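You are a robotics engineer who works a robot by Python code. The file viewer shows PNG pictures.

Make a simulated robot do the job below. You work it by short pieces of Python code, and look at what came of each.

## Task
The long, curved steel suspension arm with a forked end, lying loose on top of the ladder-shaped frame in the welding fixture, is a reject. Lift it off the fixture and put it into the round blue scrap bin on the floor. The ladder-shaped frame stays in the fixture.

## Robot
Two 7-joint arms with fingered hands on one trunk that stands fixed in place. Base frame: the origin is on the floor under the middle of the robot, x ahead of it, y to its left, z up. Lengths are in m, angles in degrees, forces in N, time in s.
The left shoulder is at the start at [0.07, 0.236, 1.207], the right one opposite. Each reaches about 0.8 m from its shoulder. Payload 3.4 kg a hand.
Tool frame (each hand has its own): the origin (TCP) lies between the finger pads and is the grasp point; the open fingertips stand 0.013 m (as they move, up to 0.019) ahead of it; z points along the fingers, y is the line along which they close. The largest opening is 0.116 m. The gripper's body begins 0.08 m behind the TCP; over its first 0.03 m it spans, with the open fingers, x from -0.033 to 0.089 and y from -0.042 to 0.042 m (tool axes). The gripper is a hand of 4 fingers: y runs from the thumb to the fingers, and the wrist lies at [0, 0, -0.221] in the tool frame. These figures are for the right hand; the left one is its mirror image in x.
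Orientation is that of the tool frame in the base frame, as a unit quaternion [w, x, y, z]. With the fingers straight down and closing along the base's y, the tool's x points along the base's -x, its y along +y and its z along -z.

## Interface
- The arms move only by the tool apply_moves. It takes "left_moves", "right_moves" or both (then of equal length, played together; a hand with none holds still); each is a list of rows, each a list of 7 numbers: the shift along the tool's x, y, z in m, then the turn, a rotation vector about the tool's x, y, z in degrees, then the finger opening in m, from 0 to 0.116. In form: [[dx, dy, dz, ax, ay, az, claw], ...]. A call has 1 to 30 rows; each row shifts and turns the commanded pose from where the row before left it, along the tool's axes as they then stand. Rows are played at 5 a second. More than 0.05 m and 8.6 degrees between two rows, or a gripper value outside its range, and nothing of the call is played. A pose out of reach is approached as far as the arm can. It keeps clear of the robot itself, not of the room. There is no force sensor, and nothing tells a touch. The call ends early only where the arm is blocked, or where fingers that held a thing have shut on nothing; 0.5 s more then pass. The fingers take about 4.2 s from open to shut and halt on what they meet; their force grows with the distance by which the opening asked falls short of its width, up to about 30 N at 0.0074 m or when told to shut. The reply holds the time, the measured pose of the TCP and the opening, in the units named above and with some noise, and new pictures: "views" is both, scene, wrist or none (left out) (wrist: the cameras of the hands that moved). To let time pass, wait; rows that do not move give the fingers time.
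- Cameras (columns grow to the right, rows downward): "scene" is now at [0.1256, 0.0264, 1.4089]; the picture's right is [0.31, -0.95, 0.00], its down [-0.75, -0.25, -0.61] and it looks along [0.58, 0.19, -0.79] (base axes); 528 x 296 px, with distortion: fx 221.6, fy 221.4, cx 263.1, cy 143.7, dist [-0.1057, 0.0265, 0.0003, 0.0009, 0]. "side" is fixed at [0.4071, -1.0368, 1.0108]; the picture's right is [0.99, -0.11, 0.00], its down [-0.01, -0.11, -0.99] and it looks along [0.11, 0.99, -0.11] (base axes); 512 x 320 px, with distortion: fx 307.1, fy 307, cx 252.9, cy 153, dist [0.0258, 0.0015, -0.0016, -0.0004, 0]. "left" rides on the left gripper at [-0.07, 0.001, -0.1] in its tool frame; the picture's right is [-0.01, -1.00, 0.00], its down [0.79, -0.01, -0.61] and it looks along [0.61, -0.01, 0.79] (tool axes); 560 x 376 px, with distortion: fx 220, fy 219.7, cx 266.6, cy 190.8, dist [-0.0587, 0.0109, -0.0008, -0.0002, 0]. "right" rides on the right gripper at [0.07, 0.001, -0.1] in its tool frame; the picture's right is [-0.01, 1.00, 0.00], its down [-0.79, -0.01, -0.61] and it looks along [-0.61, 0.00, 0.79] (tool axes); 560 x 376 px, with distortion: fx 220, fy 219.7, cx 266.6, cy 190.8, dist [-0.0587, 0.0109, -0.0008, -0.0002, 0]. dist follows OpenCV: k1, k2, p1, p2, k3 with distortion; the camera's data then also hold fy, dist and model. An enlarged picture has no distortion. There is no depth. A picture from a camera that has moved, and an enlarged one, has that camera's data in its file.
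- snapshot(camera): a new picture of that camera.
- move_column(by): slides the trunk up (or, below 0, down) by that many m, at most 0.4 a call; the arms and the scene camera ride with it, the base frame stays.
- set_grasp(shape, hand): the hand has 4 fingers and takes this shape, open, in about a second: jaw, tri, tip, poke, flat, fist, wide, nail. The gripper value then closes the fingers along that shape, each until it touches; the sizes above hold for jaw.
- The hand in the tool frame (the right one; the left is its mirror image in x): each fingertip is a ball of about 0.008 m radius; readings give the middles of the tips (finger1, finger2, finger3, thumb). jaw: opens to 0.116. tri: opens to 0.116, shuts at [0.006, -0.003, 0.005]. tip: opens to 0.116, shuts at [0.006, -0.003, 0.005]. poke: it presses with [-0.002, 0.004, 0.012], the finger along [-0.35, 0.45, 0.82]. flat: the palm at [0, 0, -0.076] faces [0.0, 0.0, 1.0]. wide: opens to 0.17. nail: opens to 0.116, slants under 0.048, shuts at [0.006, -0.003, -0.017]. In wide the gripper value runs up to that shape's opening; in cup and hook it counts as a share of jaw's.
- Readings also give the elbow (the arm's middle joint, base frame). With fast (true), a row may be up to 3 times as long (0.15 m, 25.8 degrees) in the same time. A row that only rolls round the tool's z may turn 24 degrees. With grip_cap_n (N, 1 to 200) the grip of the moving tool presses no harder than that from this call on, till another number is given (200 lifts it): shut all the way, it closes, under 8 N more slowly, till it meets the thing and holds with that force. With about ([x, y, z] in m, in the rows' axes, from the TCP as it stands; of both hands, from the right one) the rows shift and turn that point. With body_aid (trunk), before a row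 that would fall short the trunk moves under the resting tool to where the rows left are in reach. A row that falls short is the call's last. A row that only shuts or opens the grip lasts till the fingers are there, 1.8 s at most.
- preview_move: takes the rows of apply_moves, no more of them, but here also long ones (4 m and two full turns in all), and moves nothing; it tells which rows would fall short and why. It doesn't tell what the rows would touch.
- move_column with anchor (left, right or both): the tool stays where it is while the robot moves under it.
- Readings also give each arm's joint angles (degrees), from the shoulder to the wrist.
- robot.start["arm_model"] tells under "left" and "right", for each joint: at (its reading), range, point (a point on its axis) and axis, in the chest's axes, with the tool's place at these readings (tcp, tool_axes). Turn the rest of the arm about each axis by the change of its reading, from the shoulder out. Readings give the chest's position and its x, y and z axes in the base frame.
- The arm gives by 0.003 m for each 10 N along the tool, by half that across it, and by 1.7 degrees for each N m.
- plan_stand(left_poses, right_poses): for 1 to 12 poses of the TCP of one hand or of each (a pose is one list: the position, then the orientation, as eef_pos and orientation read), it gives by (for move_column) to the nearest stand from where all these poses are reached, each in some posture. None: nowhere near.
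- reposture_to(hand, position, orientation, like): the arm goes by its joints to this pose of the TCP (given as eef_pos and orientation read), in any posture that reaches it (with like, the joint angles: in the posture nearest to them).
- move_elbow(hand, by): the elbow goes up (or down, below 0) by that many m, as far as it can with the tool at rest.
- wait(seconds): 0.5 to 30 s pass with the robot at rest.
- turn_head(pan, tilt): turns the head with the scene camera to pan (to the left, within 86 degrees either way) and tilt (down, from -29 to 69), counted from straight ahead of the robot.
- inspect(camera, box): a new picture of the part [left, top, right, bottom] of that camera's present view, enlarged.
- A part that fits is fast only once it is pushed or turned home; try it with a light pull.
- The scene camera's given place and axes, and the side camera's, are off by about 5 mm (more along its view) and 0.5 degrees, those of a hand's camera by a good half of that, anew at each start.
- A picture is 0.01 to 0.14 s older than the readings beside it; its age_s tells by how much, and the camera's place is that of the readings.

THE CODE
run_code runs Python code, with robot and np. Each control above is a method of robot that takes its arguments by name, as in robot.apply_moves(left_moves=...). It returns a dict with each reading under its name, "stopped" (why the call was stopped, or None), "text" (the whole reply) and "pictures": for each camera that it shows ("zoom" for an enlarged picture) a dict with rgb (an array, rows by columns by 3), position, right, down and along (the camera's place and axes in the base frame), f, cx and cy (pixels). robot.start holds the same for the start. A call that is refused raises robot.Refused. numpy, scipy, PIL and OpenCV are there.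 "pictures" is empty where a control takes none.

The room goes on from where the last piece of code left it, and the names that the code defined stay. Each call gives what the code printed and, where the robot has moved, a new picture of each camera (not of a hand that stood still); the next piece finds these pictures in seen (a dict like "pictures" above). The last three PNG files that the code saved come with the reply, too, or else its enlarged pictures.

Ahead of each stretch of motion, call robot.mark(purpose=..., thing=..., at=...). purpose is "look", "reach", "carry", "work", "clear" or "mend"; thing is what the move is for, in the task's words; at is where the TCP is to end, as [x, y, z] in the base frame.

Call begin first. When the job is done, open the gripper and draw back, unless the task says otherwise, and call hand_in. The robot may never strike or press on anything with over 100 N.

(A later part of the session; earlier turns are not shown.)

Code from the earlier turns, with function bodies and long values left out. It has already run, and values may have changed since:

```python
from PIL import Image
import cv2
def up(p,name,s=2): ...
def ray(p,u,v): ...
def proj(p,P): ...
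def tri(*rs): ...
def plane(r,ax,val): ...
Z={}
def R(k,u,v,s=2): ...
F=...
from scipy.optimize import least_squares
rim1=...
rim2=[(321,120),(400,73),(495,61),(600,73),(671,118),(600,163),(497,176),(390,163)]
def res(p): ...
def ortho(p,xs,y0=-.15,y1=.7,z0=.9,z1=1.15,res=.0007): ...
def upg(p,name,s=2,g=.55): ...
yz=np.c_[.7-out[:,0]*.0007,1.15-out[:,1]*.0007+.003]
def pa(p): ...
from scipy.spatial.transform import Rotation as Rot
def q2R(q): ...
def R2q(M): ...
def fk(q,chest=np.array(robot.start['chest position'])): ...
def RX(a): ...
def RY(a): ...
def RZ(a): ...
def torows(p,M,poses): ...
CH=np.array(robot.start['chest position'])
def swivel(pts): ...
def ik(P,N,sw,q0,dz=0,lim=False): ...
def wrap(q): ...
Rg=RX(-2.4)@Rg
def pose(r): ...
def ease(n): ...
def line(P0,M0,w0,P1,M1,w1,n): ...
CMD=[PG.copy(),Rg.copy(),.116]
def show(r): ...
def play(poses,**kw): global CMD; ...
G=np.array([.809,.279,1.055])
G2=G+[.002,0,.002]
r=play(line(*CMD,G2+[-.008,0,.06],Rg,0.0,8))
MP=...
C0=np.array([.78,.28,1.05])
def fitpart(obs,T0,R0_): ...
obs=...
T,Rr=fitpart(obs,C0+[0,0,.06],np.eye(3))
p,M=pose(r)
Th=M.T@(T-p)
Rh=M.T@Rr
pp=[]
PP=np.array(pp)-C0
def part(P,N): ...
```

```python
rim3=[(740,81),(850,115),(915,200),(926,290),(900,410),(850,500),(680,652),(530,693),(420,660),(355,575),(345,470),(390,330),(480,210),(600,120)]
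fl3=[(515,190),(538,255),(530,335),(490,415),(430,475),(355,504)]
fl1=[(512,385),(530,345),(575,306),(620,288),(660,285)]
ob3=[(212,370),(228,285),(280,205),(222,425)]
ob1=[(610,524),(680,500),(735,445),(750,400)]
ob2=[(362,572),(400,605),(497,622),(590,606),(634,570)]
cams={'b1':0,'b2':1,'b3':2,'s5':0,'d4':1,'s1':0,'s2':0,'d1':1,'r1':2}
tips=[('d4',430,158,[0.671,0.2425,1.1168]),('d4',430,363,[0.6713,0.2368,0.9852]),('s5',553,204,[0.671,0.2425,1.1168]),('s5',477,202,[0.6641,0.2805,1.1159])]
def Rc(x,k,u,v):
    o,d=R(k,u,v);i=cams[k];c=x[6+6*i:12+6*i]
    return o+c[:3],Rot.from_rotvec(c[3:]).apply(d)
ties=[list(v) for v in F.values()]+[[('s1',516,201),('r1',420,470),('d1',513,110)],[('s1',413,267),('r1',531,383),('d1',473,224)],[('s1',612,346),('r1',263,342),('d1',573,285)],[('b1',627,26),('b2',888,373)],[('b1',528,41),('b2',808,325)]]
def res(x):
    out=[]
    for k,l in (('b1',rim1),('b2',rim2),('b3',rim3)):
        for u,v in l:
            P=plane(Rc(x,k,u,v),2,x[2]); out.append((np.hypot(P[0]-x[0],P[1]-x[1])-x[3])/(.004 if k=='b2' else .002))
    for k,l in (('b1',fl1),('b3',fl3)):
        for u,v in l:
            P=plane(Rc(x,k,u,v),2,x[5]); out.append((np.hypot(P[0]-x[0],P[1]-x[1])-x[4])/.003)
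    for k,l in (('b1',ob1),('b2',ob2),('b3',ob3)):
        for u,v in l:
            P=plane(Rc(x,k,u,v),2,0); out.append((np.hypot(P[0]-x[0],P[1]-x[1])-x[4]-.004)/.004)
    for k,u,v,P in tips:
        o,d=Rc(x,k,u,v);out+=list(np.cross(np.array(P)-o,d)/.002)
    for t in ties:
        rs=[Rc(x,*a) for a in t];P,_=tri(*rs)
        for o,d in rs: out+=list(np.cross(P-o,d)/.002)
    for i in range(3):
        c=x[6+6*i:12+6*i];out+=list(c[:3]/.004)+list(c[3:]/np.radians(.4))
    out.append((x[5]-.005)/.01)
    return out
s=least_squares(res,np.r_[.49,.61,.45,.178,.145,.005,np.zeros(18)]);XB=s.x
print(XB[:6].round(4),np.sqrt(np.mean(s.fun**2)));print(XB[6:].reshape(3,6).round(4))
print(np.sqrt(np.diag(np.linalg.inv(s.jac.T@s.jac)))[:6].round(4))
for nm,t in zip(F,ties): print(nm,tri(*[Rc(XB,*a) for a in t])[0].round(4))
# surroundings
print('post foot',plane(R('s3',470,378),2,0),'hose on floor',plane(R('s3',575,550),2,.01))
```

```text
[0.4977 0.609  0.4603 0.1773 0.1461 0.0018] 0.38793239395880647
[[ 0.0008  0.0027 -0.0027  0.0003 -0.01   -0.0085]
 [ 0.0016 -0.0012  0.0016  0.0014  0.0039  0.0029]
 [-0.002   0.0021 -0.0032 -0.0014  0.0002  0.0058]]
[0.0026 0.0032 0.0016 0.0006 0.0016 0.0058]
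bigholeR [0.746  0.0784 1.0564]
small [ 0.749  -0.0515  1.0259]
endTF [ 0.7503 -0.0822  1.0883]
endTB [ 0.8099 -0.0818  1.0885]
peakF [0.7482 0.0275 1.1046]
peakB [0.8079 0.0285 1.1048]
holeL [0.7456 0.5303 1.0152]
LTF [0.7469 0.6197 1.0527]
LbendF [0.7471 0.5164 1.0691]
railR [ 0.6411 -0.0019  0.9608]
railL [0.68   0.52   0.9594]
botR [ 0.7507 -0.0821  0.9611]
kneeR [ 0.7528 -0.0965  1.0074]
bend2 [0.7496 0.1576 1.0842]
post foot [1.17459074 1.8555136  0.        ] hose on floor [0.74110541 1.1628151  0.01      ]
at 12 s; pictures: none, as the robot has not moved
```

```python
def corr(P):
    P=np.array(P,float).copy();y=P[...,1].copy()
    P[...,1]=y-.0022-.0145*np.clip(y,0,None);P[...,2]+=.0035+.004*np.clip(y,0,None);return P
MP={k:tuple(corr(v)) for k,v in MP.items()}
PP=corr(np.array(pp))-C0
def fitpart(obs,T0,R0_):
    rays=[]
    for k,nm,u,v in obs:
        cams.setdefault(k,{'s':0,'d':1,'r':2}[k[0]]);rays.append(Rc(XB,k,u,v))
    def f(x):
        Rr=Rot.from_rotvec(x[3:]).as_matrix()@R0_;out=[]
        for (k,nm,u,v),(o,d) in zip(obs,rays):
            P=x[:3]+Rr@(np.array(MP[nm])-C0);out+=list(np.cross(P-o,d))
        return out
    s=least_squares(f,np.r_[T0,0,0,0]);print('rms',np.sqrt(np.mean(s.fun**2)*3))
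    return s.x[:3],Rot.from_rotvec(s.x[3:]).as_matrix()@R0_
T,Rr=fitpart(obs,C0+[0,0,.06],np.eye(3))
Th=M.T@(T-p);Rh=M.T@Rr;print(Th,Rh.round(3))
BC=XB[:2];BH=.46;BR=.1755;Br=.146;BF=.004
def wallgap(Q):
    m=Q[:,2]<BH
    if not m.any(): return 9,9
    g=Br+(BR-Br)*Q[m,2]/BH-np.linalg.norm(Q[m,:2]-BC,axis=1);z=Q[m,2]
    return g[z<z.min()+.1].min(),g[z>z.max()-.03].min()
ang=np.radians(np.arange(0,360,2));RIM=np.c_[BC[0]+.177*np.cos(ang),BC[1]+.177*np.sin(ang),np.full(len(ang),BH)]
def segd(A,B,Q):
    t=np.clip((Q-A)@(B-A)/((B-A)@(B-A)),0,1);return np.linalg.norm(Q-A-t[:,None]*(B-A),axis=1).min()
def rest(psi,phi,side=-86,gap=0,h=0):
    Rp=RZ(psi)@RY(phi)@RX(side);N=Rp@Rh.T
    u=RZ(psi)[:,0];l=RZ(psi)[:,1]
    P=np.r_[BC,.4];Q=part(P,N);P[2]+=BF+h-Q[:,2].min();Q=part(P,N)
    m=abs(Q[:,2]-BH)<.01;lat=(Q[m]-np.r_[BC,0])@l;P-=l*(lat.max()+lat.min())/2
    for i in range(30):
        P+=u*(wallgap(part(P,N))[1]-gap)*.7
    return P,N
for psi in (45,60):
  for phi in (18,22,25,28):
    P,N=rest(psi,phi);Q=part(P,N);W=P-.221*N[:,2]
    print(psi,phi,P.round(3),'gaps',np.round(wallgap(Q),3),'W',W.round(3),'xmax',Q[Q[:,0].argmax()].round(2),'foot',Q[Q[:,2].argmin()].round(3))
    for dz in (-.48,-.52):
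        o=[]
        for sw in (40,80,120):
            q,e=ik(P,N,sw,np.array([30,50,-40,50,0,-40,-20.]),dz,lim=True);pts=fk(q,CH+[0,0,dz])[2]
            o.append('%s e%.2f clr %.3f'%(q.round().astype(int),e,segd(pts[4],pts[5],RIM)))
        print('    ',dz,*o)
```

```text
rms 0.0018262615305766827
[-0.00869268  0.00714014 -0.04073345] [[ 0.101 -0.995  0.007]
 [-0.013 -0.009 -1.   ]
 [ 0.995  0.1   -0.013]]
45 18 [0.604 0.722 0.363] gaps [0.057 0.   ] W [0.46  0.58  0.452] xmax [0.76 0.71 0.7 ] foot [0.556 0.588 0.004]
     -0.48 [ 47  37 -12  12 -46  -6  -7] e0.74 clr 0.046 [ 50  41 -53  12 -30  -9  16] e0.74 clr 0.052 [ 56  42 -96  12 -12 -10  38] e0.74 clr 0.059
     -0.52 [ 37  41  -6  33  -9 -17 -44] e0.00 clr 0.020 [ 45  51 -50  33  -3 -18  -9] e0.00 clr 0.039 [  64   54 -103   33    3  -18   25] e0.00 clr 0.061
45 22 [0.596 0.714 0.353] gaps [0.057 0.   ] W [0.456 0.577 0.456] xmax [0.77 0.71 0.68] foot [0.531 0.562 0.004]
     -0.48 [ 47  37 -12  12 -16  -8 -37] e0.16 clr 0.046 [ 50  41 -53  12  -3  -8 -10] e0.16 clr 0.053 [ 56  42 -97  12  10  -8  17] e0.16 clr 0.060
     -0.52 [ 33  41  -4  38   0 -23 -52] e0.00 clr 0.018 [ 42  54 -48  38   8 -22 -20] e0.00 clr 0.040 [  65   57 -105   38   14  -19   15] e0.00 clr 0.064
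45 25 [0.588 0.707 0.345] gaps [0.038 0.   ] W [0.453 0.573 0.458] xmax [0.77 0.72 0.67] foot [0.51  0.542 0.004]
     -0.48 [ 39  39  -8  24  -1 -16 -51] e0.00 clr 0.037 [ 45  46 -51  24  10 -15 -21] e0.00 clr 0.050 [ 57  48 -99  24  18 -13  11] e0.00 clr 0.064
     -0.52 [ 30  41  -2  43   5 -27 -56] e0.00 clr 0.016 [ 39  55 -46  43  15 -25 -25] e0.00 clr 0.038 [  66   59 -106   43   21  -20    9] e0.00 clr 0.064
45 28 [0.579 0.699 0.335] gaps [0.015 0.   ] W [0.448 0.57  0.458] xmax [0.77 0.72 0.65] foot [0.489 0.522 0.004]
     -0.48 [ 34  39  -5  31   5 -21 -56] e0.00 clr 0.031 [ 41  49 -48  31  16 -19 -27] e0.00 clr 0.046 [  58   52 -100   31   24  -16    5] e0.00 clr 0.064
     -0.52 [ 28  41   0  46   8 -31 -59] e0.00 clr 0.013 [ 37  56 -44  46  19 -28 -29] e0.00 clr 0.036 [  67   61 -106   46   27  -22    3] e0.00 clr 0.063
60 18 [0.571 0.746 0.363] gaps [0.057 0.   ] W [0.469 0.571 0.452] xmax [0.72 0.77 0.7 ] foot [0.56  0.603 0.004]
     -0.48 [ 48  36 -13  12 -46 -21   0] e0.78 clr 0.046 [ 51  40 -54  12 -15 -23   9] e0.78 clr 0.052 [ 56  41 -97  12  15 -23  19] e0.78 clr 0.060
     -0.52 [ 39  40  -8  32 -27 -30 -20] e0.00 clr 0.021 [ 47  50 -52  32  -4 -33  -1] e0.00 clr 0.040 [  64   52 -104   32   18  -32   18] e0.00 clr 0.062
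60 22 [0.565 0.736 0.353] gaps [0.057 0.   ] W [0.466 0.568 0.456] xmax [0.73 0.78 0.68] foot [0.541 0.572 0.004]
     -0.48 [ 48  36 -13  12 -35 -21 -10] e0.24 clr 0.047 [ 51  40 -55  12  -5 -23  -1] e0.24 clr 0.053 [ 56  41 -98  12  25 -22   9] e0.24 clr 0.061
     -0.52 [ 35  40  -6  38 -18 -34 -28] e0.00 clr 0.019 [ 44  52 -50  38   3 -36  -8] e0.00 clr 0.041 [  66   55 -106   38   24  -33   13] e0.00 clr 0.066
60 25 [0.56  0.727 0.345] gaps [0.038 0.   ] W [0.464 0.563 0.458] xmax [0.73 0.79 0.67] foot [0.527 0.547 0.004]
     -0.48 [ 42  37 -11  22 -23 -27 -22] e0.00 clr 0.039 [ 47  44 -53  22   3 -28  -6] e0.00 clr 0.051 [  58   46 -100   22   29  -26    9] e0.00 clr 0.065
     -0.52 [ 32  40  -4  42 -13 -38 -33] e0.00 clr 0.017 [ 42  54 -49  42   8 -38 -11] e0.00 clr 0.040 [  67   57 -107   42   28  -34   10] e0.00 clr 0.066
60 28 [0.553 0.717 0.335] gaps [ 0.015 -0.   ] W [0.46  0.559 0.458] xmax [0.74 0.79 0.65] foot [0.512 0.522 0.004]
     -0.48 [ 36  38  -8  30 -15 -31 -29] e0.00 clr 0.033 [ 43  47 -51  30   8 -32 -10] e0.00 clr 0.048 [  59   50 -101   30   31  -29    8] e0.00 clr 0.065
     -0.52 [ 30  40  -3  45  -9 -41 -36] e0.00 clr 0.014 [ 40  55 -47  45  12 -40 -14] e0.00 clr 0.038 [  68   59 -107   45   32  -35    8] e0.00 clr 0.065
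at 12 s; pictures: none, as the robot has not moved
```

```python
from scipy.interpolate import CubicSpline
PSI=65;U=RZ(PSI)[:,0]
PF,NF=rest(PSI,24)
PV,NV=rest(PSI,20,gap=.035,h=.05);print(PF,PV,wallgap(part(PV,NV)),part(PV,NV)[:,0].max(),part(PF,NF)[:,0].max())
DZ=-.52
for sw in (80,110,130,140):
    for P,N in ((PV,NV),(PF,NF)):
        q,e=ik(P,N,sw,np.array([30,50,-40,50,0,-40,-20.]),DZ,lim=True);pts=fk(q,CH+[0,0,DZ])[2]
        print(sw,q.round(),round(e,2),round(segd(pts[4],pts[5],RIM),3),pts[3].round(3))
PV=PV-[0,0,DZ]
def sm(s,a,b):
    t=np.clip((s-a)/(b-a),0,1);return t*t*(3-2*t)
e0=Rot.from_matrix(CMD[1]@Rh).as_euler('ZYX',degrees=True);e1=np.array([PSI,20,-86.]);print(e0)
B=[CMD[0],np.array([.60,.30,1.16]),np.array([.58,.60,1.12]),PV]
def bez(t): return (1-t)**3*B[0]+3*t*(1-t)**2*B[1]+3*t*t*(1-t)*B[2]+t**3*B[3]
def boxd(Q,lo,hi): return np.linalg.norm(np.maximum(np.maximum(np.array(lo)-Q,Q-np.array(hi)),0),axis=1).min()
OB={'railR':([.64,-.025,.91],[1.2,.025,.967]),'railL':([.68,.495,.91],[1.2,.545,.965]),'torch':([.77,.68,.78],[1.1,.95,1.3]),'rhand':([.31,-.02,1.305],[.47,.14,1.6]),'table':([.83,-.5,.75],[1.5,.9,1.06])}
path=[];q=np.array(r['left_joint angles'])
for i in range(1,31):
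    s=i/30;t=.75*sm(s,0,1)+.25*s
    e=e0+(e1-e0)*np.array([sm(s,.05,1),sm(s,.3,1),sm(s,.18,1)])
    N=Rot.from_euler('ZYX',e,degrees=True).as_matrix()@Rh.T;P=bez(t);path.append((P,N,0.))
    Q=part(P,N);q,er=ik(P,N,80,q,lim=True);pts=fk(q)[2]
    if i%2==0: print(i,P.round(3),{k:round(boxd(Q,*v),3) for k,v in OB.items()},'zmin',Q[:,2].min().round(2),'arm',round(segd(pts[3],pts[5],Q),2),q.round(),round(er,2))
rows=np.array(torows(CMD[0],CMD[1],path));print(np.linalg.norm(rows[:,:3],axis=1).max(),np.linalg.norm(rows[:,3:6],axis=1).max())
pv=robot.preview_move(left_moves=rows.tolist());print(pv)
```

```text
[0.55072337 0.73543533 0.34783458] [0.55039565 0.73035191 0.40855284] (np.float64(0.05845662809993073), np.float64(0.03500000000000014)) 0.7067235116407681 0.7167665422213865
80 [ 40.  61. -45.  56.   5. -51.  -7.] 0.0 0.073 [0.183 0.465 0.584]
80 [ 44.  52. -50.  39.   6. -42.  -7.] 0.0 0.042 [0.211 0.44  0.568]
110 [ 71.  65. -99.  56.  21. -48.  10.] 0.0 0.096 [0.201 0.473 0.637]
110 [ 61.  56. -92.  39.  24. -39.   7.] 0.0 0.061 [0.224 0.447 0.601]
130 [  90.   61. -134.   56.   31.  -44.   21.] 0.0 0.106 [0.222 0.465 0.668]
130 [  72.   54. -120.   39.   35.  -36.   16.] 0.0 0.072 [0.239 0.443 0.62 ]
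140 [  96.   57. -147.   56.   35.  -42.   27.] 0.0 0.109 [0.233 0.458 0.68 ]
140 [  77.   52. -133.   39.   41.  -34.   21.] 0.0 0.076 [0.247 0.439 0.627]
[ 4.25650964 -0.5424607  -1.8897679 ]
2 [0.787 0.281 1.12 ] {'railR': np.float64(0.065), 'railL': np.float64(0.045), 'torch': np.float64(0.032), 'rhand': np.float64(0.294), 'table': np.float64(0.026)} zmin 1.01 arm 0.15 [ 73.  37. -77.  70. -16. -42. -84.] 0.0
4 [0.763 0.287 1.125] {'railR': np.float64(0.07), 'railL': np.float64(0.05), 'torch': np.float64(0.057), 'rhand': np.float64(0.275), 'table': np.float64(0.042)} zmin 1.01 arm 0.15 [ 71.  42. -76.  79. -15. -47. -86.] 0.0
6 [0.734 0.3   1.129] {'railR': np.float64(0.075), 'railL': np.float64(0.054), 'torch': np.float64(0.102), 'rhand': np.float64(0.255), 'table': np.float64(0.054)} zmin 1.02 arm 0.15 [ 69.  47. -75.  88. -14. -53. -87.] 0.0
8 [0.702 0.321 1.132] {'railR': np.float64(0.091), 'railL': np.float64(0.058), 'torch': np.float64(0.153), 'rhand': np.float64(0.233), 'table': np.float64(0.061)} zmin 1.0 arm 0.15 [ 67.  52. -73.  96. -13. -60. -86.] 0.0
10 [0.672 0.351 1.132] {'railR': np.float64(0.119), 'railL': np.float64(0.08), 'torch': np.float64(0.201), 'rhand': np.float64(0.214), 'table': np.float64(0.069)} zmin 0.97 arm 0.15 [ 63.  57. -70. 103. -12. -66. -81.] 0.0
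12 [0.645 0.391 1.128] {'railR': np.float64(0.163), 'railL': np.float64(0.11), 'torch': np.float64(0.24), 'rhand': np.float64(0.204), 'table': np.float64(0.094)} zmin 0.93 arm 0.15 [ 59.  62. -65. 107. -11. -70. -75.] 0.0
14 [0.622 0.438 1.118] {'railR': np.float64(0.223), 'railL': np.float64(0.129), 'torch': np.float64(0.261), 'rhand': np.float64(0.216), 'table': np.float64(0.119)} zmin 0.87 arm 0.15 [ 52.  67. -58. 109.  -8. -72. -67.] 0.0
16 [0.603 0.49  1.102] {'railR': np.float64(0.297), 'railL': np.float64(0.133), 'torch': np.float64(0.259), 'rhand': np.float64(0.256), 'table': np.float64(0.145)} zmin 0.81 arm 0.15 [ 44.  70. -49. 107.  -5. -72. -58.] 0.0
18 [0.588 0.542 1.081] {'railR': np.float64(0.382), 'railL': np.float64(0.13), 'torch': np.float64(0.229), 'rhand': np.float64(0.315), 'table': np.float64(0.17)} zmin 0.76 arm 0.15 [ 36.  72. -41. 103.  -2. -71. -49.] 0.0
20 [0.577 0.592 1.055] {'railR': np.float64(0.471), 'railL': np.float64(0.129), 'torch': np.float64(0.164), 'rhand': np.float64(0.374), 'table': np.float64(0.183)} zmin 0.7 arm 0.15 [ 31.  71. -37.  96.   0. -68. -39.] 0.0
22 [0.568 0.636 1.025] {'railR': np.float64(0.537), 'railL': np.float64(0.135), 'torch': np.float64(0.104), 'rhand': np.float64(0.44), 'table': np.float64(0.189)} zmin 0.66 arm 0.15 [ 31.  70. -36.  88.   2. -65. -29.] 0.0
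24 [0.562 0.673 0.995] {'railR': np.float64(0.541), 'railL': np.float64(0.153), 'torch': np.float64(0.04), 'rhand': np.float64(0.502), 'table': np.float64(0.192)} zmin 0.63 arm 0.15 [ 33.  68. -38.  79.   4. -61. -21.] 0.0
26 [0.557 0.701 0.966] {'railR': np.float64(0.549), 'railL': np.float64(0.161), 'torch': np.float64(0.031), 'rhand': np.float64(0.552), 'table': np.float64(0.194)} zmin 0.6 arm 0.15 [ 36.  65. -41.  69.   5. -58. -14.] 0.0
28 [0.553 0.72  0.943] {'railR': np.float64(0.559), 'railL': np.float64(0.163), 'torch': np.float64(0.053), 'rhand': np.float64(0.587), 'table': np.float64(0.196)} zmin 0.59 arm 0.15 [ 38.  62. -44.  61.   5. -54.  -9.] 0.0
30 [0.55  0.73  0.929] {'railR': np.float64(0.569), 'railL': np.float64(0.169), 'torch': np.float64(0.063), 'rhand': np.float64(0.604), 'table': np.float64(0.194)} zmin 0.57 arm 0.15 [ 40.  61. -45.  56.   5. -51.  -7.] 0.0
0.02929327410081342 6.49140158022569
{'stopped': None, 'text': 'every row is in reach\nleft fingertips at the last pose, as now bent (base frame): [[0.567, 0.716, 0.909], [0.57, 0.732, 0.944], [0.541, 0.746, 0.946], [0.532, 0.732, 0.912]]', 'every row is in reach': '', 'left fingertips at the last pose, as now bent (base frame)': [[0.567, 0.716, 0.909], [0.57, 0.732, 0.944], [0.541, 0.746, 0.946], [0.532, 0.732, 0.912]], 'pictures': {}}
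at 12 s; pictures: scene, side
```

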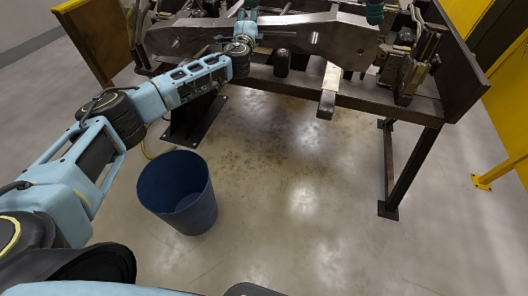

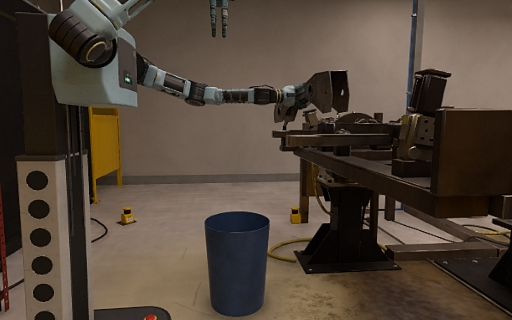

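```python
robot.mark(purpose='carry',thing='steel suspension arm',at=[float(v) for v in PF])
r=play(path)
Z['d8']=robot.inspect(camera='side',box=[150,20,350,240])['pictures']['zoom']; upg(Z['d8'],'d8.png',g=.7)
Z['s9']=robot.inspect(camera='scene',box=[20,0,260,240])['pictures']['zoom']; upg(Z['s9'],'s9.png',g=.8)
```

```text
t 18.6 stopped None pos [0.5507 0.7303 0.9273] err mm [ 0.3 -0.1 -1.3] rot err (base) [ 1.98 -0.21 -0.21]
 w 0.0292 [[-0.0189, 0.0184, 0.0024], [0.0194, 0.0158, 0.0018], [0.0195, -0.0163, 0.0018], [-0.0186, -0.0166, 0.0017]] 
 q [44.9, 66.0, -59.2, 61.9, 6.3, -53.6, 1.8] elbow [0.1768, 0.4742, 1.1211] chest [0.0072, 0.0088, 1.2072]
at 19 s; pictures: scene, left, side, d8.png, s9.png
```

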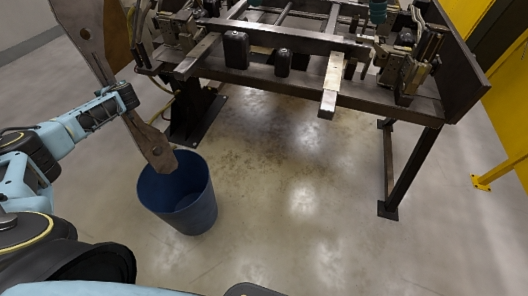

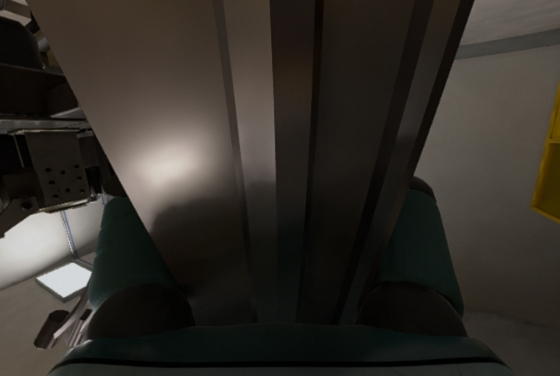

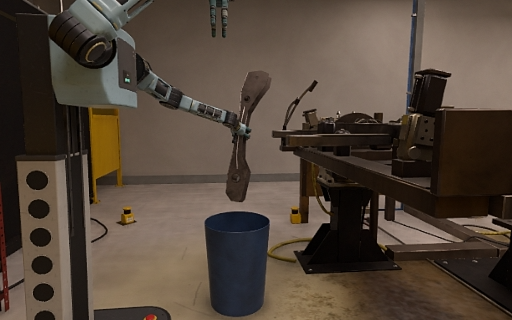

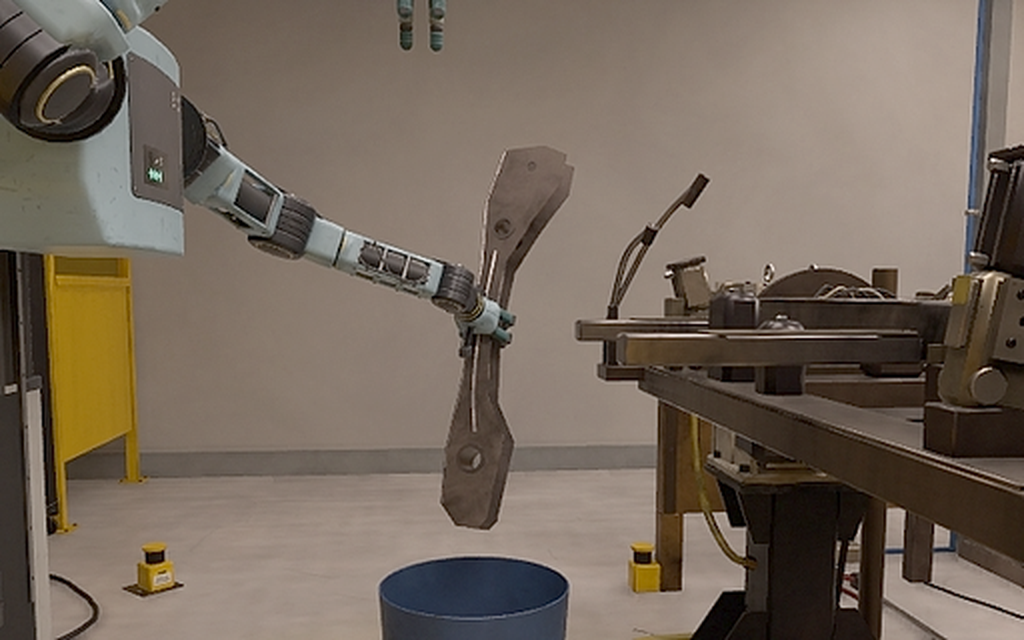

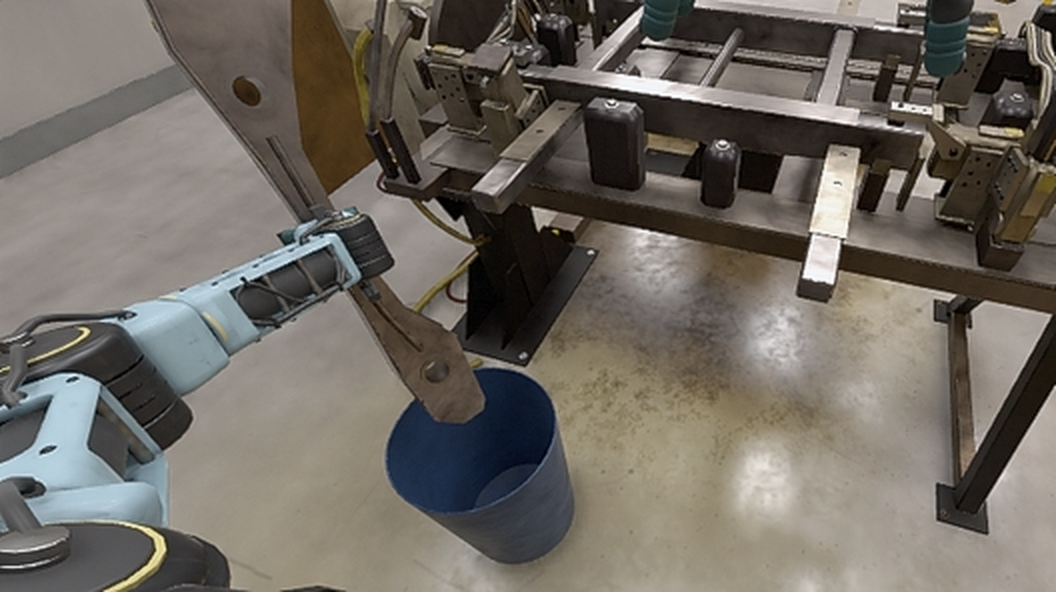

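```python
def projc(k,P):
    i={'s':0,'d':1,'r':2}[k[0]];c=XB[6+6*i:12+6*i];pz=Z[k]
    v=Rot.from_rotvec(c[3:]).inv().apply(np.atleast_2d(P)-pz['position']-c[:3])
    w=v@pz['along'];return np.c_[v@pz['right']/w*pz['f']+pz['cx'],v@pz['down']/w*pz['f']+pz['cy']]*2+.5
def overlay(k,Q,g=.65):
    im=Image.fromarray((255*(Z[k]['rgb']/255.)**g).astype('u1'));im=np.array(im.resize((im.width*2,im.height*2),Image.LANCZOS))
    for S,col in ((Q[0::4],(255,255,0)),(Q[1::4],(255,0,0)),(RIM[::2],(0,255,0))):
        for u,v in projc(k,S):
            if 0<=u<im.shape[1] and 0<=v<im.shape[0]: cv2.circle(im,(int(round(u)),int(round(v))),1,col,-1)
    Image.fromarray(im).save(k+'.png')
p,M=pose(r)
obs=[('d8','holeR',503,228),('d8','small',532,165),('d8','holeL',470,458),('d8','endTF',505,151),('d8','LTF',441,501),('s9','holeR',246,91),('s9','holeL',436,372)]
T,Rr=fitpart(obs,p+M@Th,M@Rh)
print('before',Th,Rh.round(3));Th=M.T@(T-p);Rh=M.T@Rr;print(Th,Rh.round(3),Rot.from_matrix(Rr).as_euler('ZYX',degrees=True))
Z['d9']=robot.inspect(camera='side',box=[200,150,280,230])['pictures']['zoom']
Z['d10']=robot.inspect(camera='side',box=[210,62,290,145])['pictures']['zoom']
Z['s10']=robot.inspect(camera='scene',box=[100,90,200,185])['pictures']['zoom']
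for k in ('d9','d10','s10'): overlay(k,part(p,M))
print('swivel',swivel(fk(np.array(r['left_joint angles']))[2]))
```

```text
rms 0.002736684711633985
before [-0.00869268  0.00714014 -0.04073345] [[ 0.101 -0.995  0.007]
 [-0.013 -0.009 -1.   ]
 [ 0.995  0.1   -0.013]]
[-0.00990244  0.00208015 -0.03910951] [[ 0.088 -0.995  0.056]
 [ 0.055 -0.051 -0.997]
 [ 0.995  0.091  0.05 ]] [ 61.00177458  19.04310425 -84.19094486]
swivel 90.54979296379335
at 19 s; pictures: d9.png, d10.png, s10.png
```

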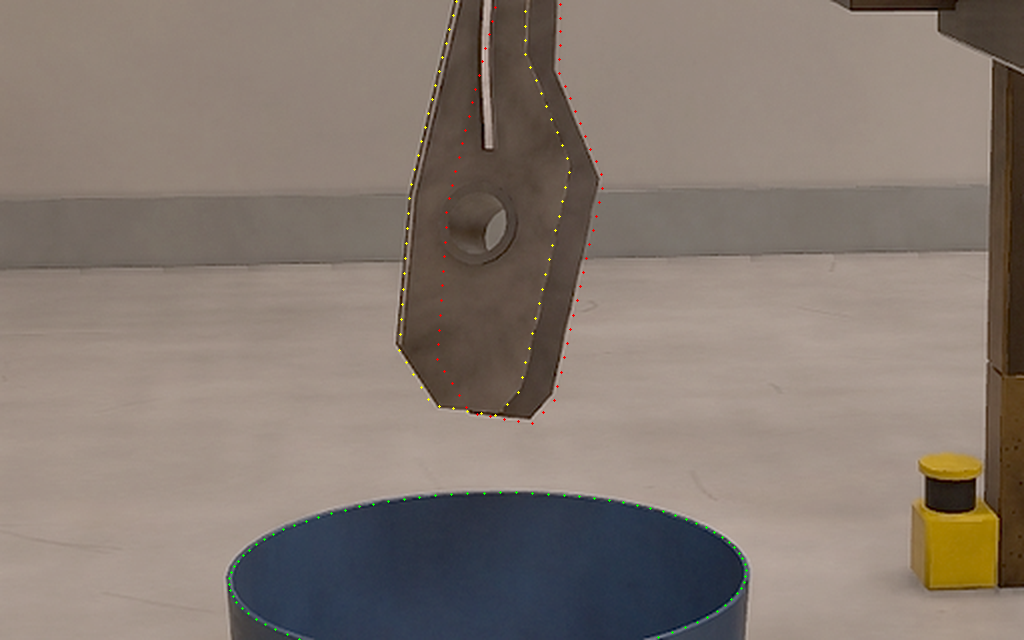

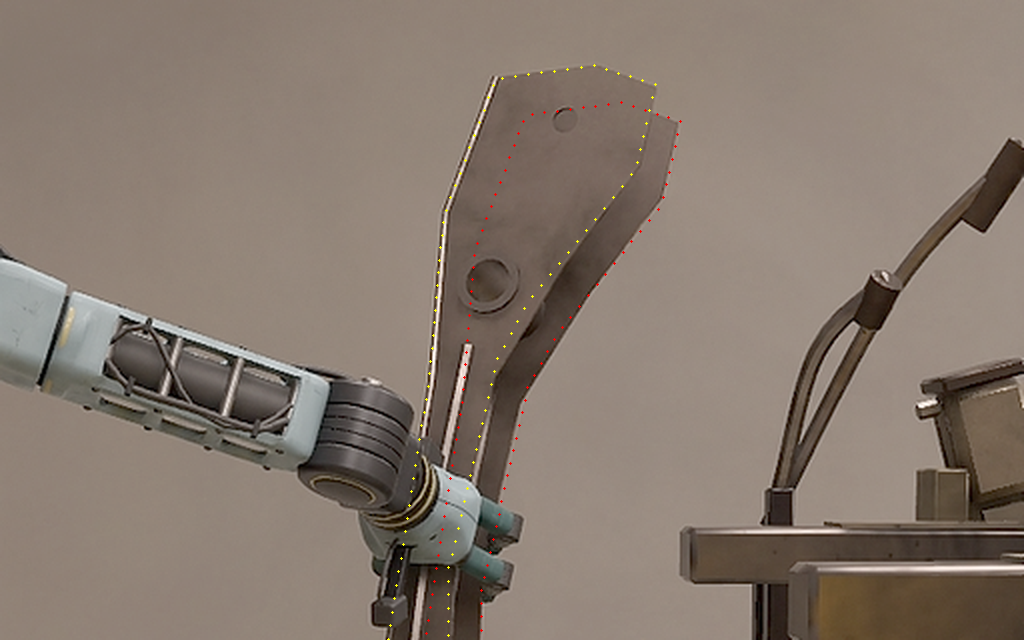

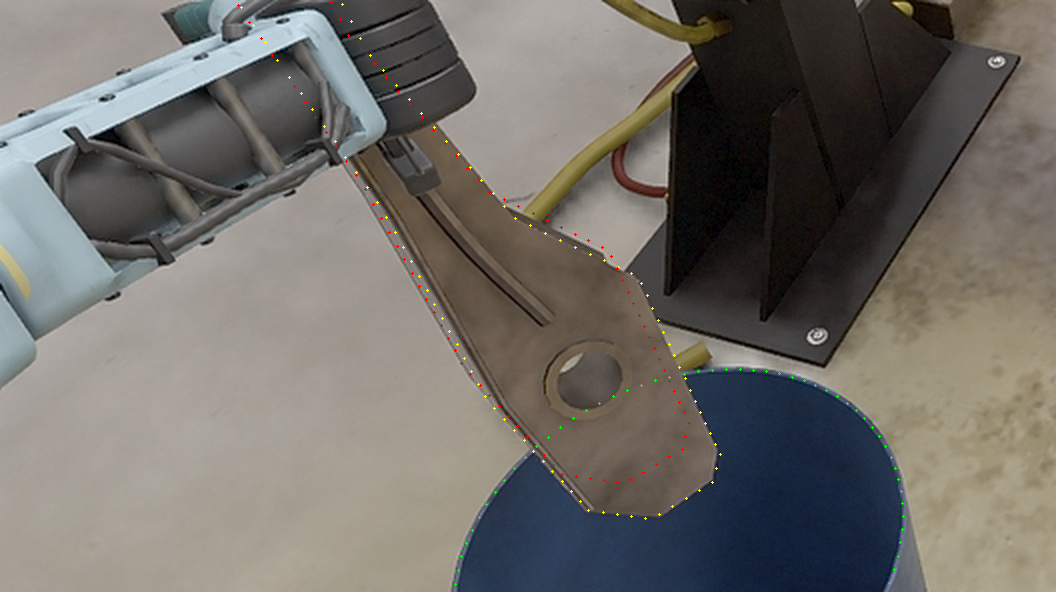

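```python
gs=[np.min(wallgap(part(p+[0,0,d],M))) for d in np.arange(0,-.521,-.04)];print(np.round(gs,3))
assert min(gs)>.02
r=robot.move_elbow(hand='left',by=0.075);show(r)
print('swivel',swivel(fk(np.array(r['left_joint angles']))[2]))
assert r['stopped'] is None and np.linalg.norm(pose(r)[0]-p)<.015
r=robot.move_column(by=-0.4);CMD[0]=CMD[0]+[0,0,-.4];show(r)
p,M=pose(r)
Z['d11']=robot.inspect(camera='side',box=[140,130,310,290])['pictures']['zoom']
Z['s11']=robot.inspect(camera='scene',box=[0,0,240,220])['pictures']['zoom']
for k in ('d11','s11'): overlay(k,part(p,M))
```

```text
[9.    9.    9.    0.13  0.101 0.099 0.096 0.091 0.091 0.084 0.072 0.059
 0.046 0.033]
t 20.5 stopped None pos [0.5502 0.7317 0.9264] err mm [-0.2  1.3 -2.2] rot err (base) [ 1.99 -0.31 -0.38]
 w 0.0292 [[-0.0189, 0.0184, 0.0024], [0.0194, 0.0158, 0.0018], [0.0195, -0.0163, 0.0018], [-0.0188, -0.0175, 0.0018]] 
 q [93.4, 62.2, -137.5, 61.3, 25.9, -47.8, 25.8] elbow [0.2127, 0.4674, 1.1958] chest [0.0072, 0.0084, 1.2076]
swivel 130.43798703404985
t 26.2 stopped None pos [0.5487 0.7294 0.528 ] err mm [-1.7 -1.  -0.6] rot err (base) [-0.35  0.11 -0.09]
 w 0.0292 [[-0.0189, 0.0184, 0.0024], [0.0194, 0.0158, 0.0018], [0.0195, -0.0163, 0.0018], [-0.0188, -0.0175, 0.0018]] 
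 q [94.2, 62.8, -136.6, 60.7, 29.5, -46.2, 22.0] elbow [0.2143, 0.4696, 0.7982] chest [0.0062, 0.0045, 0.8073]
at 26 s; pictures: scene, right, left, side, d11.png, s11.png
```

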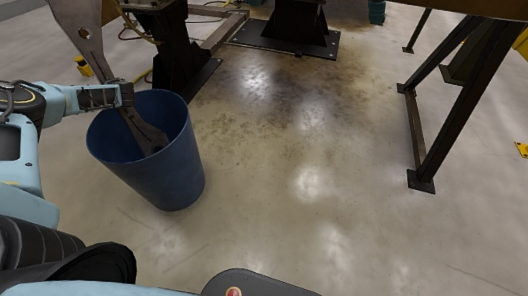

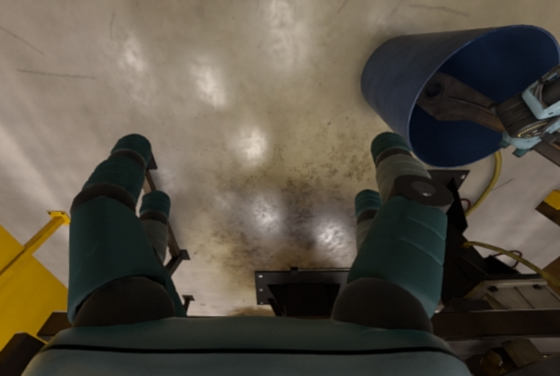

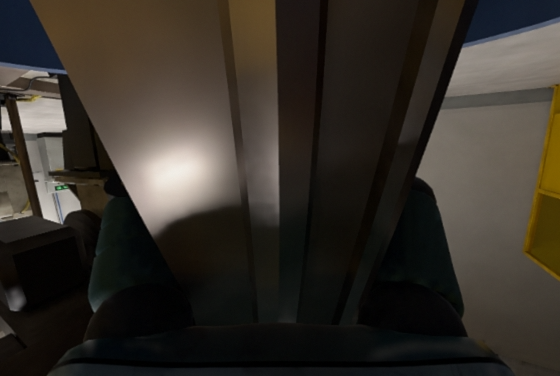

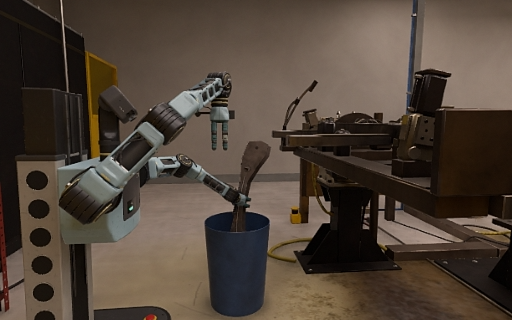

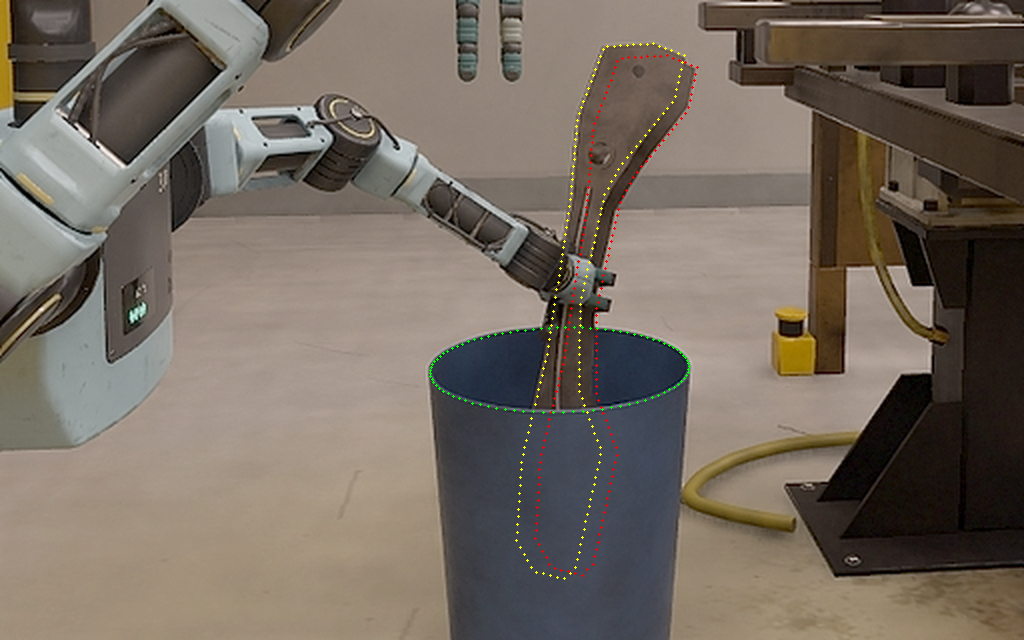

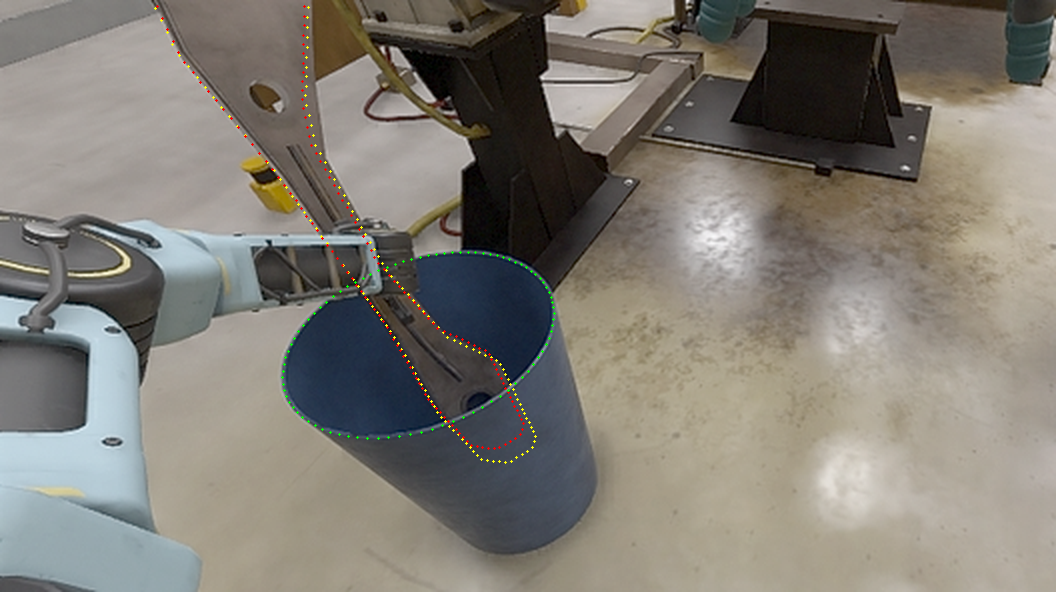

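```python
PF,NF=rest(62,25,side=-85,gap=.002,h=0.0)
Q=part(PF,NF);print(PF,wallgap(Q),Q[Q[:,0].argmax()])
q,e=ik(PF,NF,130,np.array(r['left_joint angles']),DZ,lim=True);pts=fk(q,CH+[0,0,DZ])[2];print(q.round(),e,segd(pts[4],pts[5],RIM))
robot.mark(purpose='carry',thing='steel suspension arm',at=[float(v) for v in PF])
r=robot.move_column(by=-0.12);CMD[0]=CMD[0]+[0,0,-.12];show(r)
p,M=pose(r)
# the column move re-seats the aim on the measured pose if they differ
seg=line(*CMD,PF,NF,0.,12)
print([np.round(wallgap(part(a,b)),3).tolist() for a,b,_ in seg[::2]])
print(robot.preview_move(left_moves=torows(CMD[0],CMD[1],seg))['text'])
assert r['stopped'] is None and np.linalg.norm(p-CMD[0])<.006
r=play(seg)
p,M=pose(r);Q=part(p,M);print('foot z',Q[:,2].min(),'gaps',wallgap(Q))
pts=fk(np.array(r['left_joint angles']),np.array(r['chest position']))[2];print('swivel',swivel(pts),'forearm-rim',segd(pts[4],pts[5],RIM))
Z['d12']=robot.inspect(camera='side',box=[160,160,300,320])['pictures']['zoom']
Z['s12']=robot.inspect(camera='scene',box=[30,0,230,200])['pictures']['zoom']
Z['r12']=robot.inspect(camera='right',box=[360,10,560,190])['pictures']['zoom']
for k in ('d12','s12','r12'): overlay(k,Q)
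```

```text
[0.55471293 0.72730247 0.34793338] (np.float64(0.042172743578726565), np.float64(0.0020000000000000573)) [0.73022786 0.79011023 0.66642259]
[  73.   53. -121.   39.   37.  -38.   16.] 5.1446848338251165e-11 0.07249410604127646
t 28.3 stopped None pos [0.5486 0.7305 0.4083] err mm [-1.8  0.1 -0.3] rot err (base) [-0.31  0.06 -0.04]
 w 0.0292 [[-0.0189, 0.0184, 0.0024], [0.0194, 0.0158, 0.0018], [0.0195, -0.0163, 0.0018], [-0.0188, -0.0175, 0.0018]] 
 q [93.9, 62.7, -136.0, 60.3, 29.7, -46.0, 21.6] elbow [0.2152, 0.4696, 0.6749] chest [0.0044, 0.0042, 0.6872]
[[0.067, 0.031], [0.064, 0.027], [0.058, 0.021], [0.052, 0.015], [0.046, 0.008], [0.043, 0.002]]
every row is in reach
left fingertips at the last pose, as now bent (base frame): [[0.568, 0.713, 0.329], [0.575, 0.73, 0.363], [0.546, 0.744, 0.365], [0.535, 0.728, 0.332]]
t 31.9 stopped None pos [0.5546 0.7265 0.3471] err mm [-0.1 -0.8 -0.8] rot err (base) [-0.15  0.05 -0.17]
 w 0.0292 [[-0.0189, 0.0184, 0.0024], [0.0194, 0.0158, 0.0018], [0.0195, -0.0163, 0.0018], [-0.0188, -0.0175, 0.0018]] 
 q [77.1, 54.7, -125.2, 44.3, 35.6, -39.9, 18.8] elbow [0.2366, 0.4451, 0.6323] chest [0.0045, 0.0042, 0.6874]
foot z 0.0036524979492026377 gaps (np.float64(0.040839710725077916), np.float64(0.0010797074960584574))
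swivel 131.07987991265915 forearm-rim 0.08106173400378311
at 32 s; pictures: scene, right, left, side, d12.png, s12.png, r12.png
```

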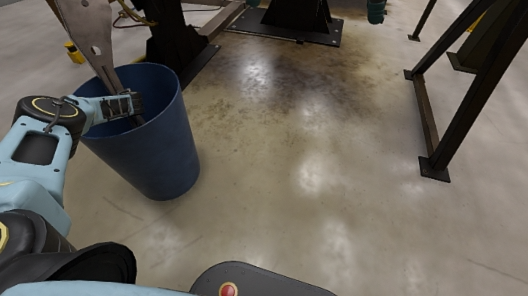

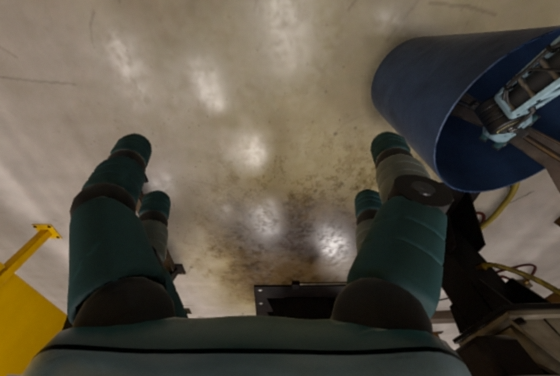

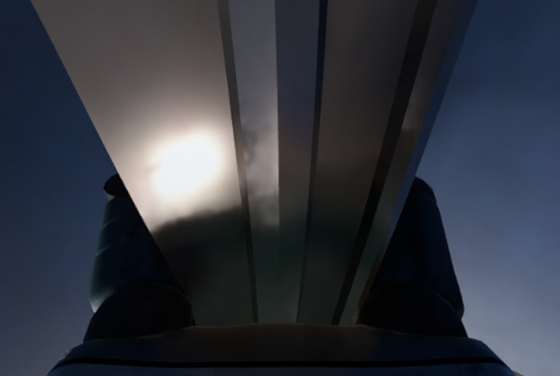

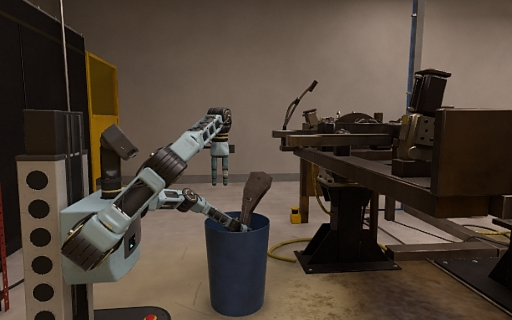

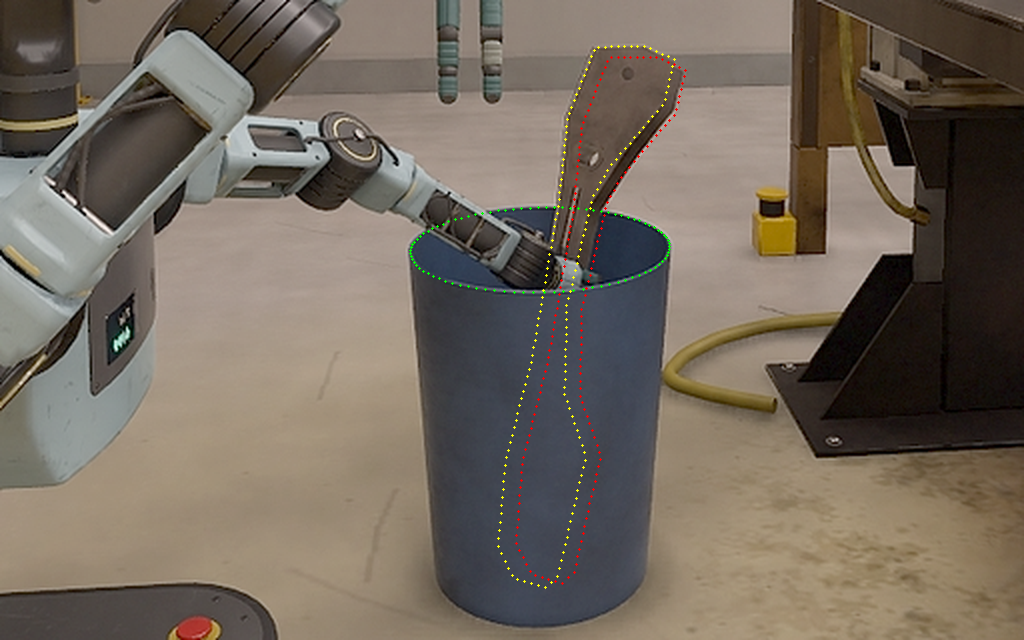

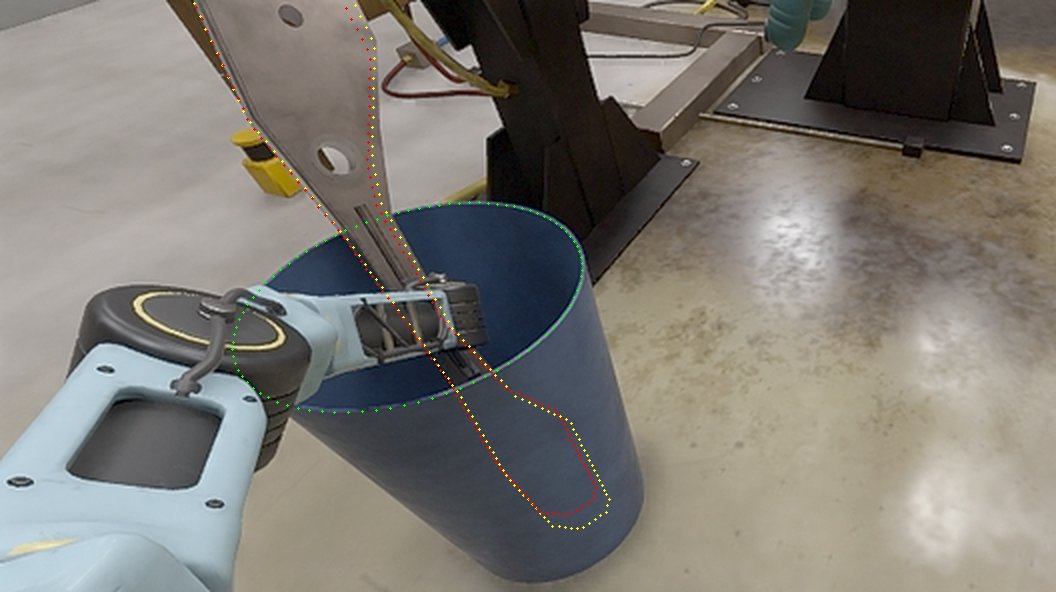

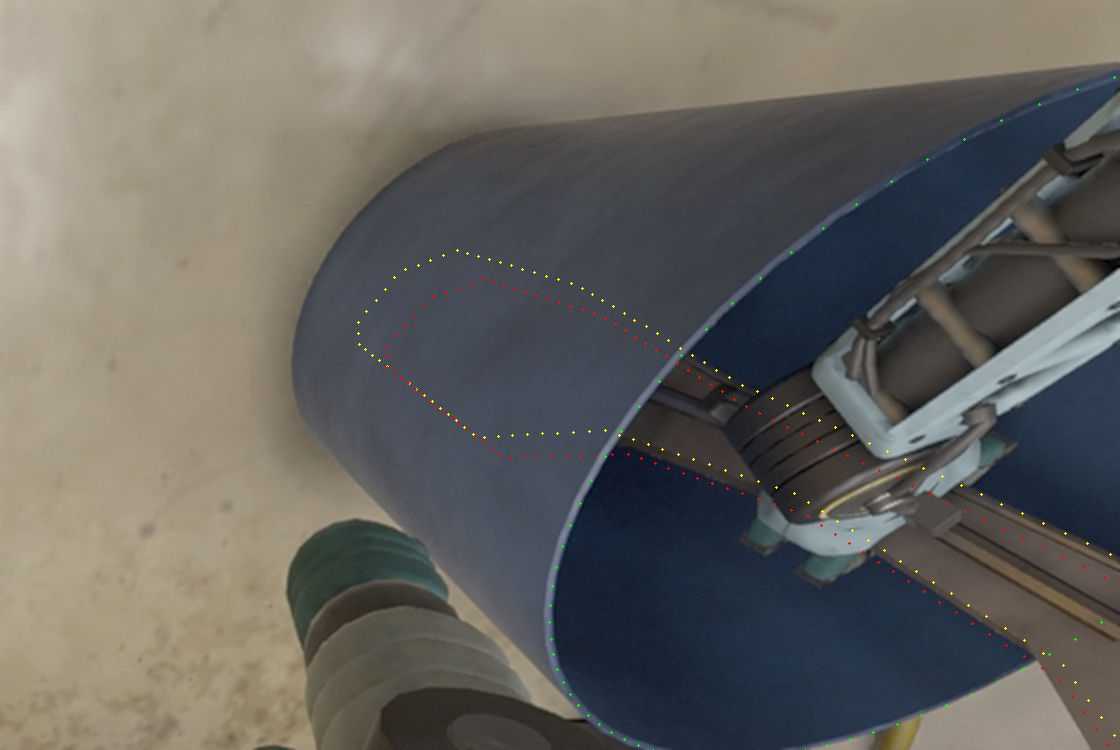

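```python
PS=PF+[0,0,-.004]-.001*RZ(62)[:,0]
r=play(line(*CMD,PS,NF,0.,3))
PE=PS+[0,0,.24]-.07*RZ(62)[:,0]
robot.mark(purpose='clear',thing='steel suspension arm',at=[float(v) for v in PE])
r=play([(PS,NF,w) for w in (.03,.04,.05,.06,.075,.09,.1)])
p,M=pose(r)
Z['d13']=robot.inspect(camera='side',box=[160,160,300,320])['pictures']['zoom']
Z['s13']=robot.inspect(camera='scene',box=[30,0,230,200])['pictures']['zoom']
Z['r13']=robot.inspect(camera='right',box=[360,10,560,190])['pictures']['zoom']
for k in ('d13','s13','r13'): overlay(k,Q)
```

```text
t 32.8 stopped None pos [0.5544 0.7256 0.3448] err mm [ 0.2 -0.8  0.9] rot err (base) [-0.47  0.27 -0.09]
 w 0.0292 [[-0.0189, 0.0184, 0.0024], [0.0194, 0.0158, 0.0018], [0.0195, -0.0163, 0.0018], [-0.0188, -0.0175, 0.0018]] 
 q [76.5, 54.2, -125.0, 43.3, 36.6, -39.3, 18.1] elbow [0.2392, 0.447, 0.6295] chest [0.0042, 0.0038, 0.6876]
t 36.4 stopped None pos [0.5532 0.7255 0.3498] err mm [-1.  -0.9  5.9] rot err (base) [ 0.44 -0.14  0.07]
 w 0.1003 [[-0.0192, 0.0577, 0.0054], [0.0186, 0.0608, 0.0049], [0.0197, -0.0578, 0.0054], [-0.019, -0.0584, 0.0055]] 
 q [75.7, 53.4, -124.8, 42.0, 36.3, -39.3, 18.6] elbow [0.2418, 0.4439, 0.6277] chest [0.0015, 0.0009, 0.6871]
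at 36 s; pictures: scene, left, side, d13.png, s13.png, r13.png
```

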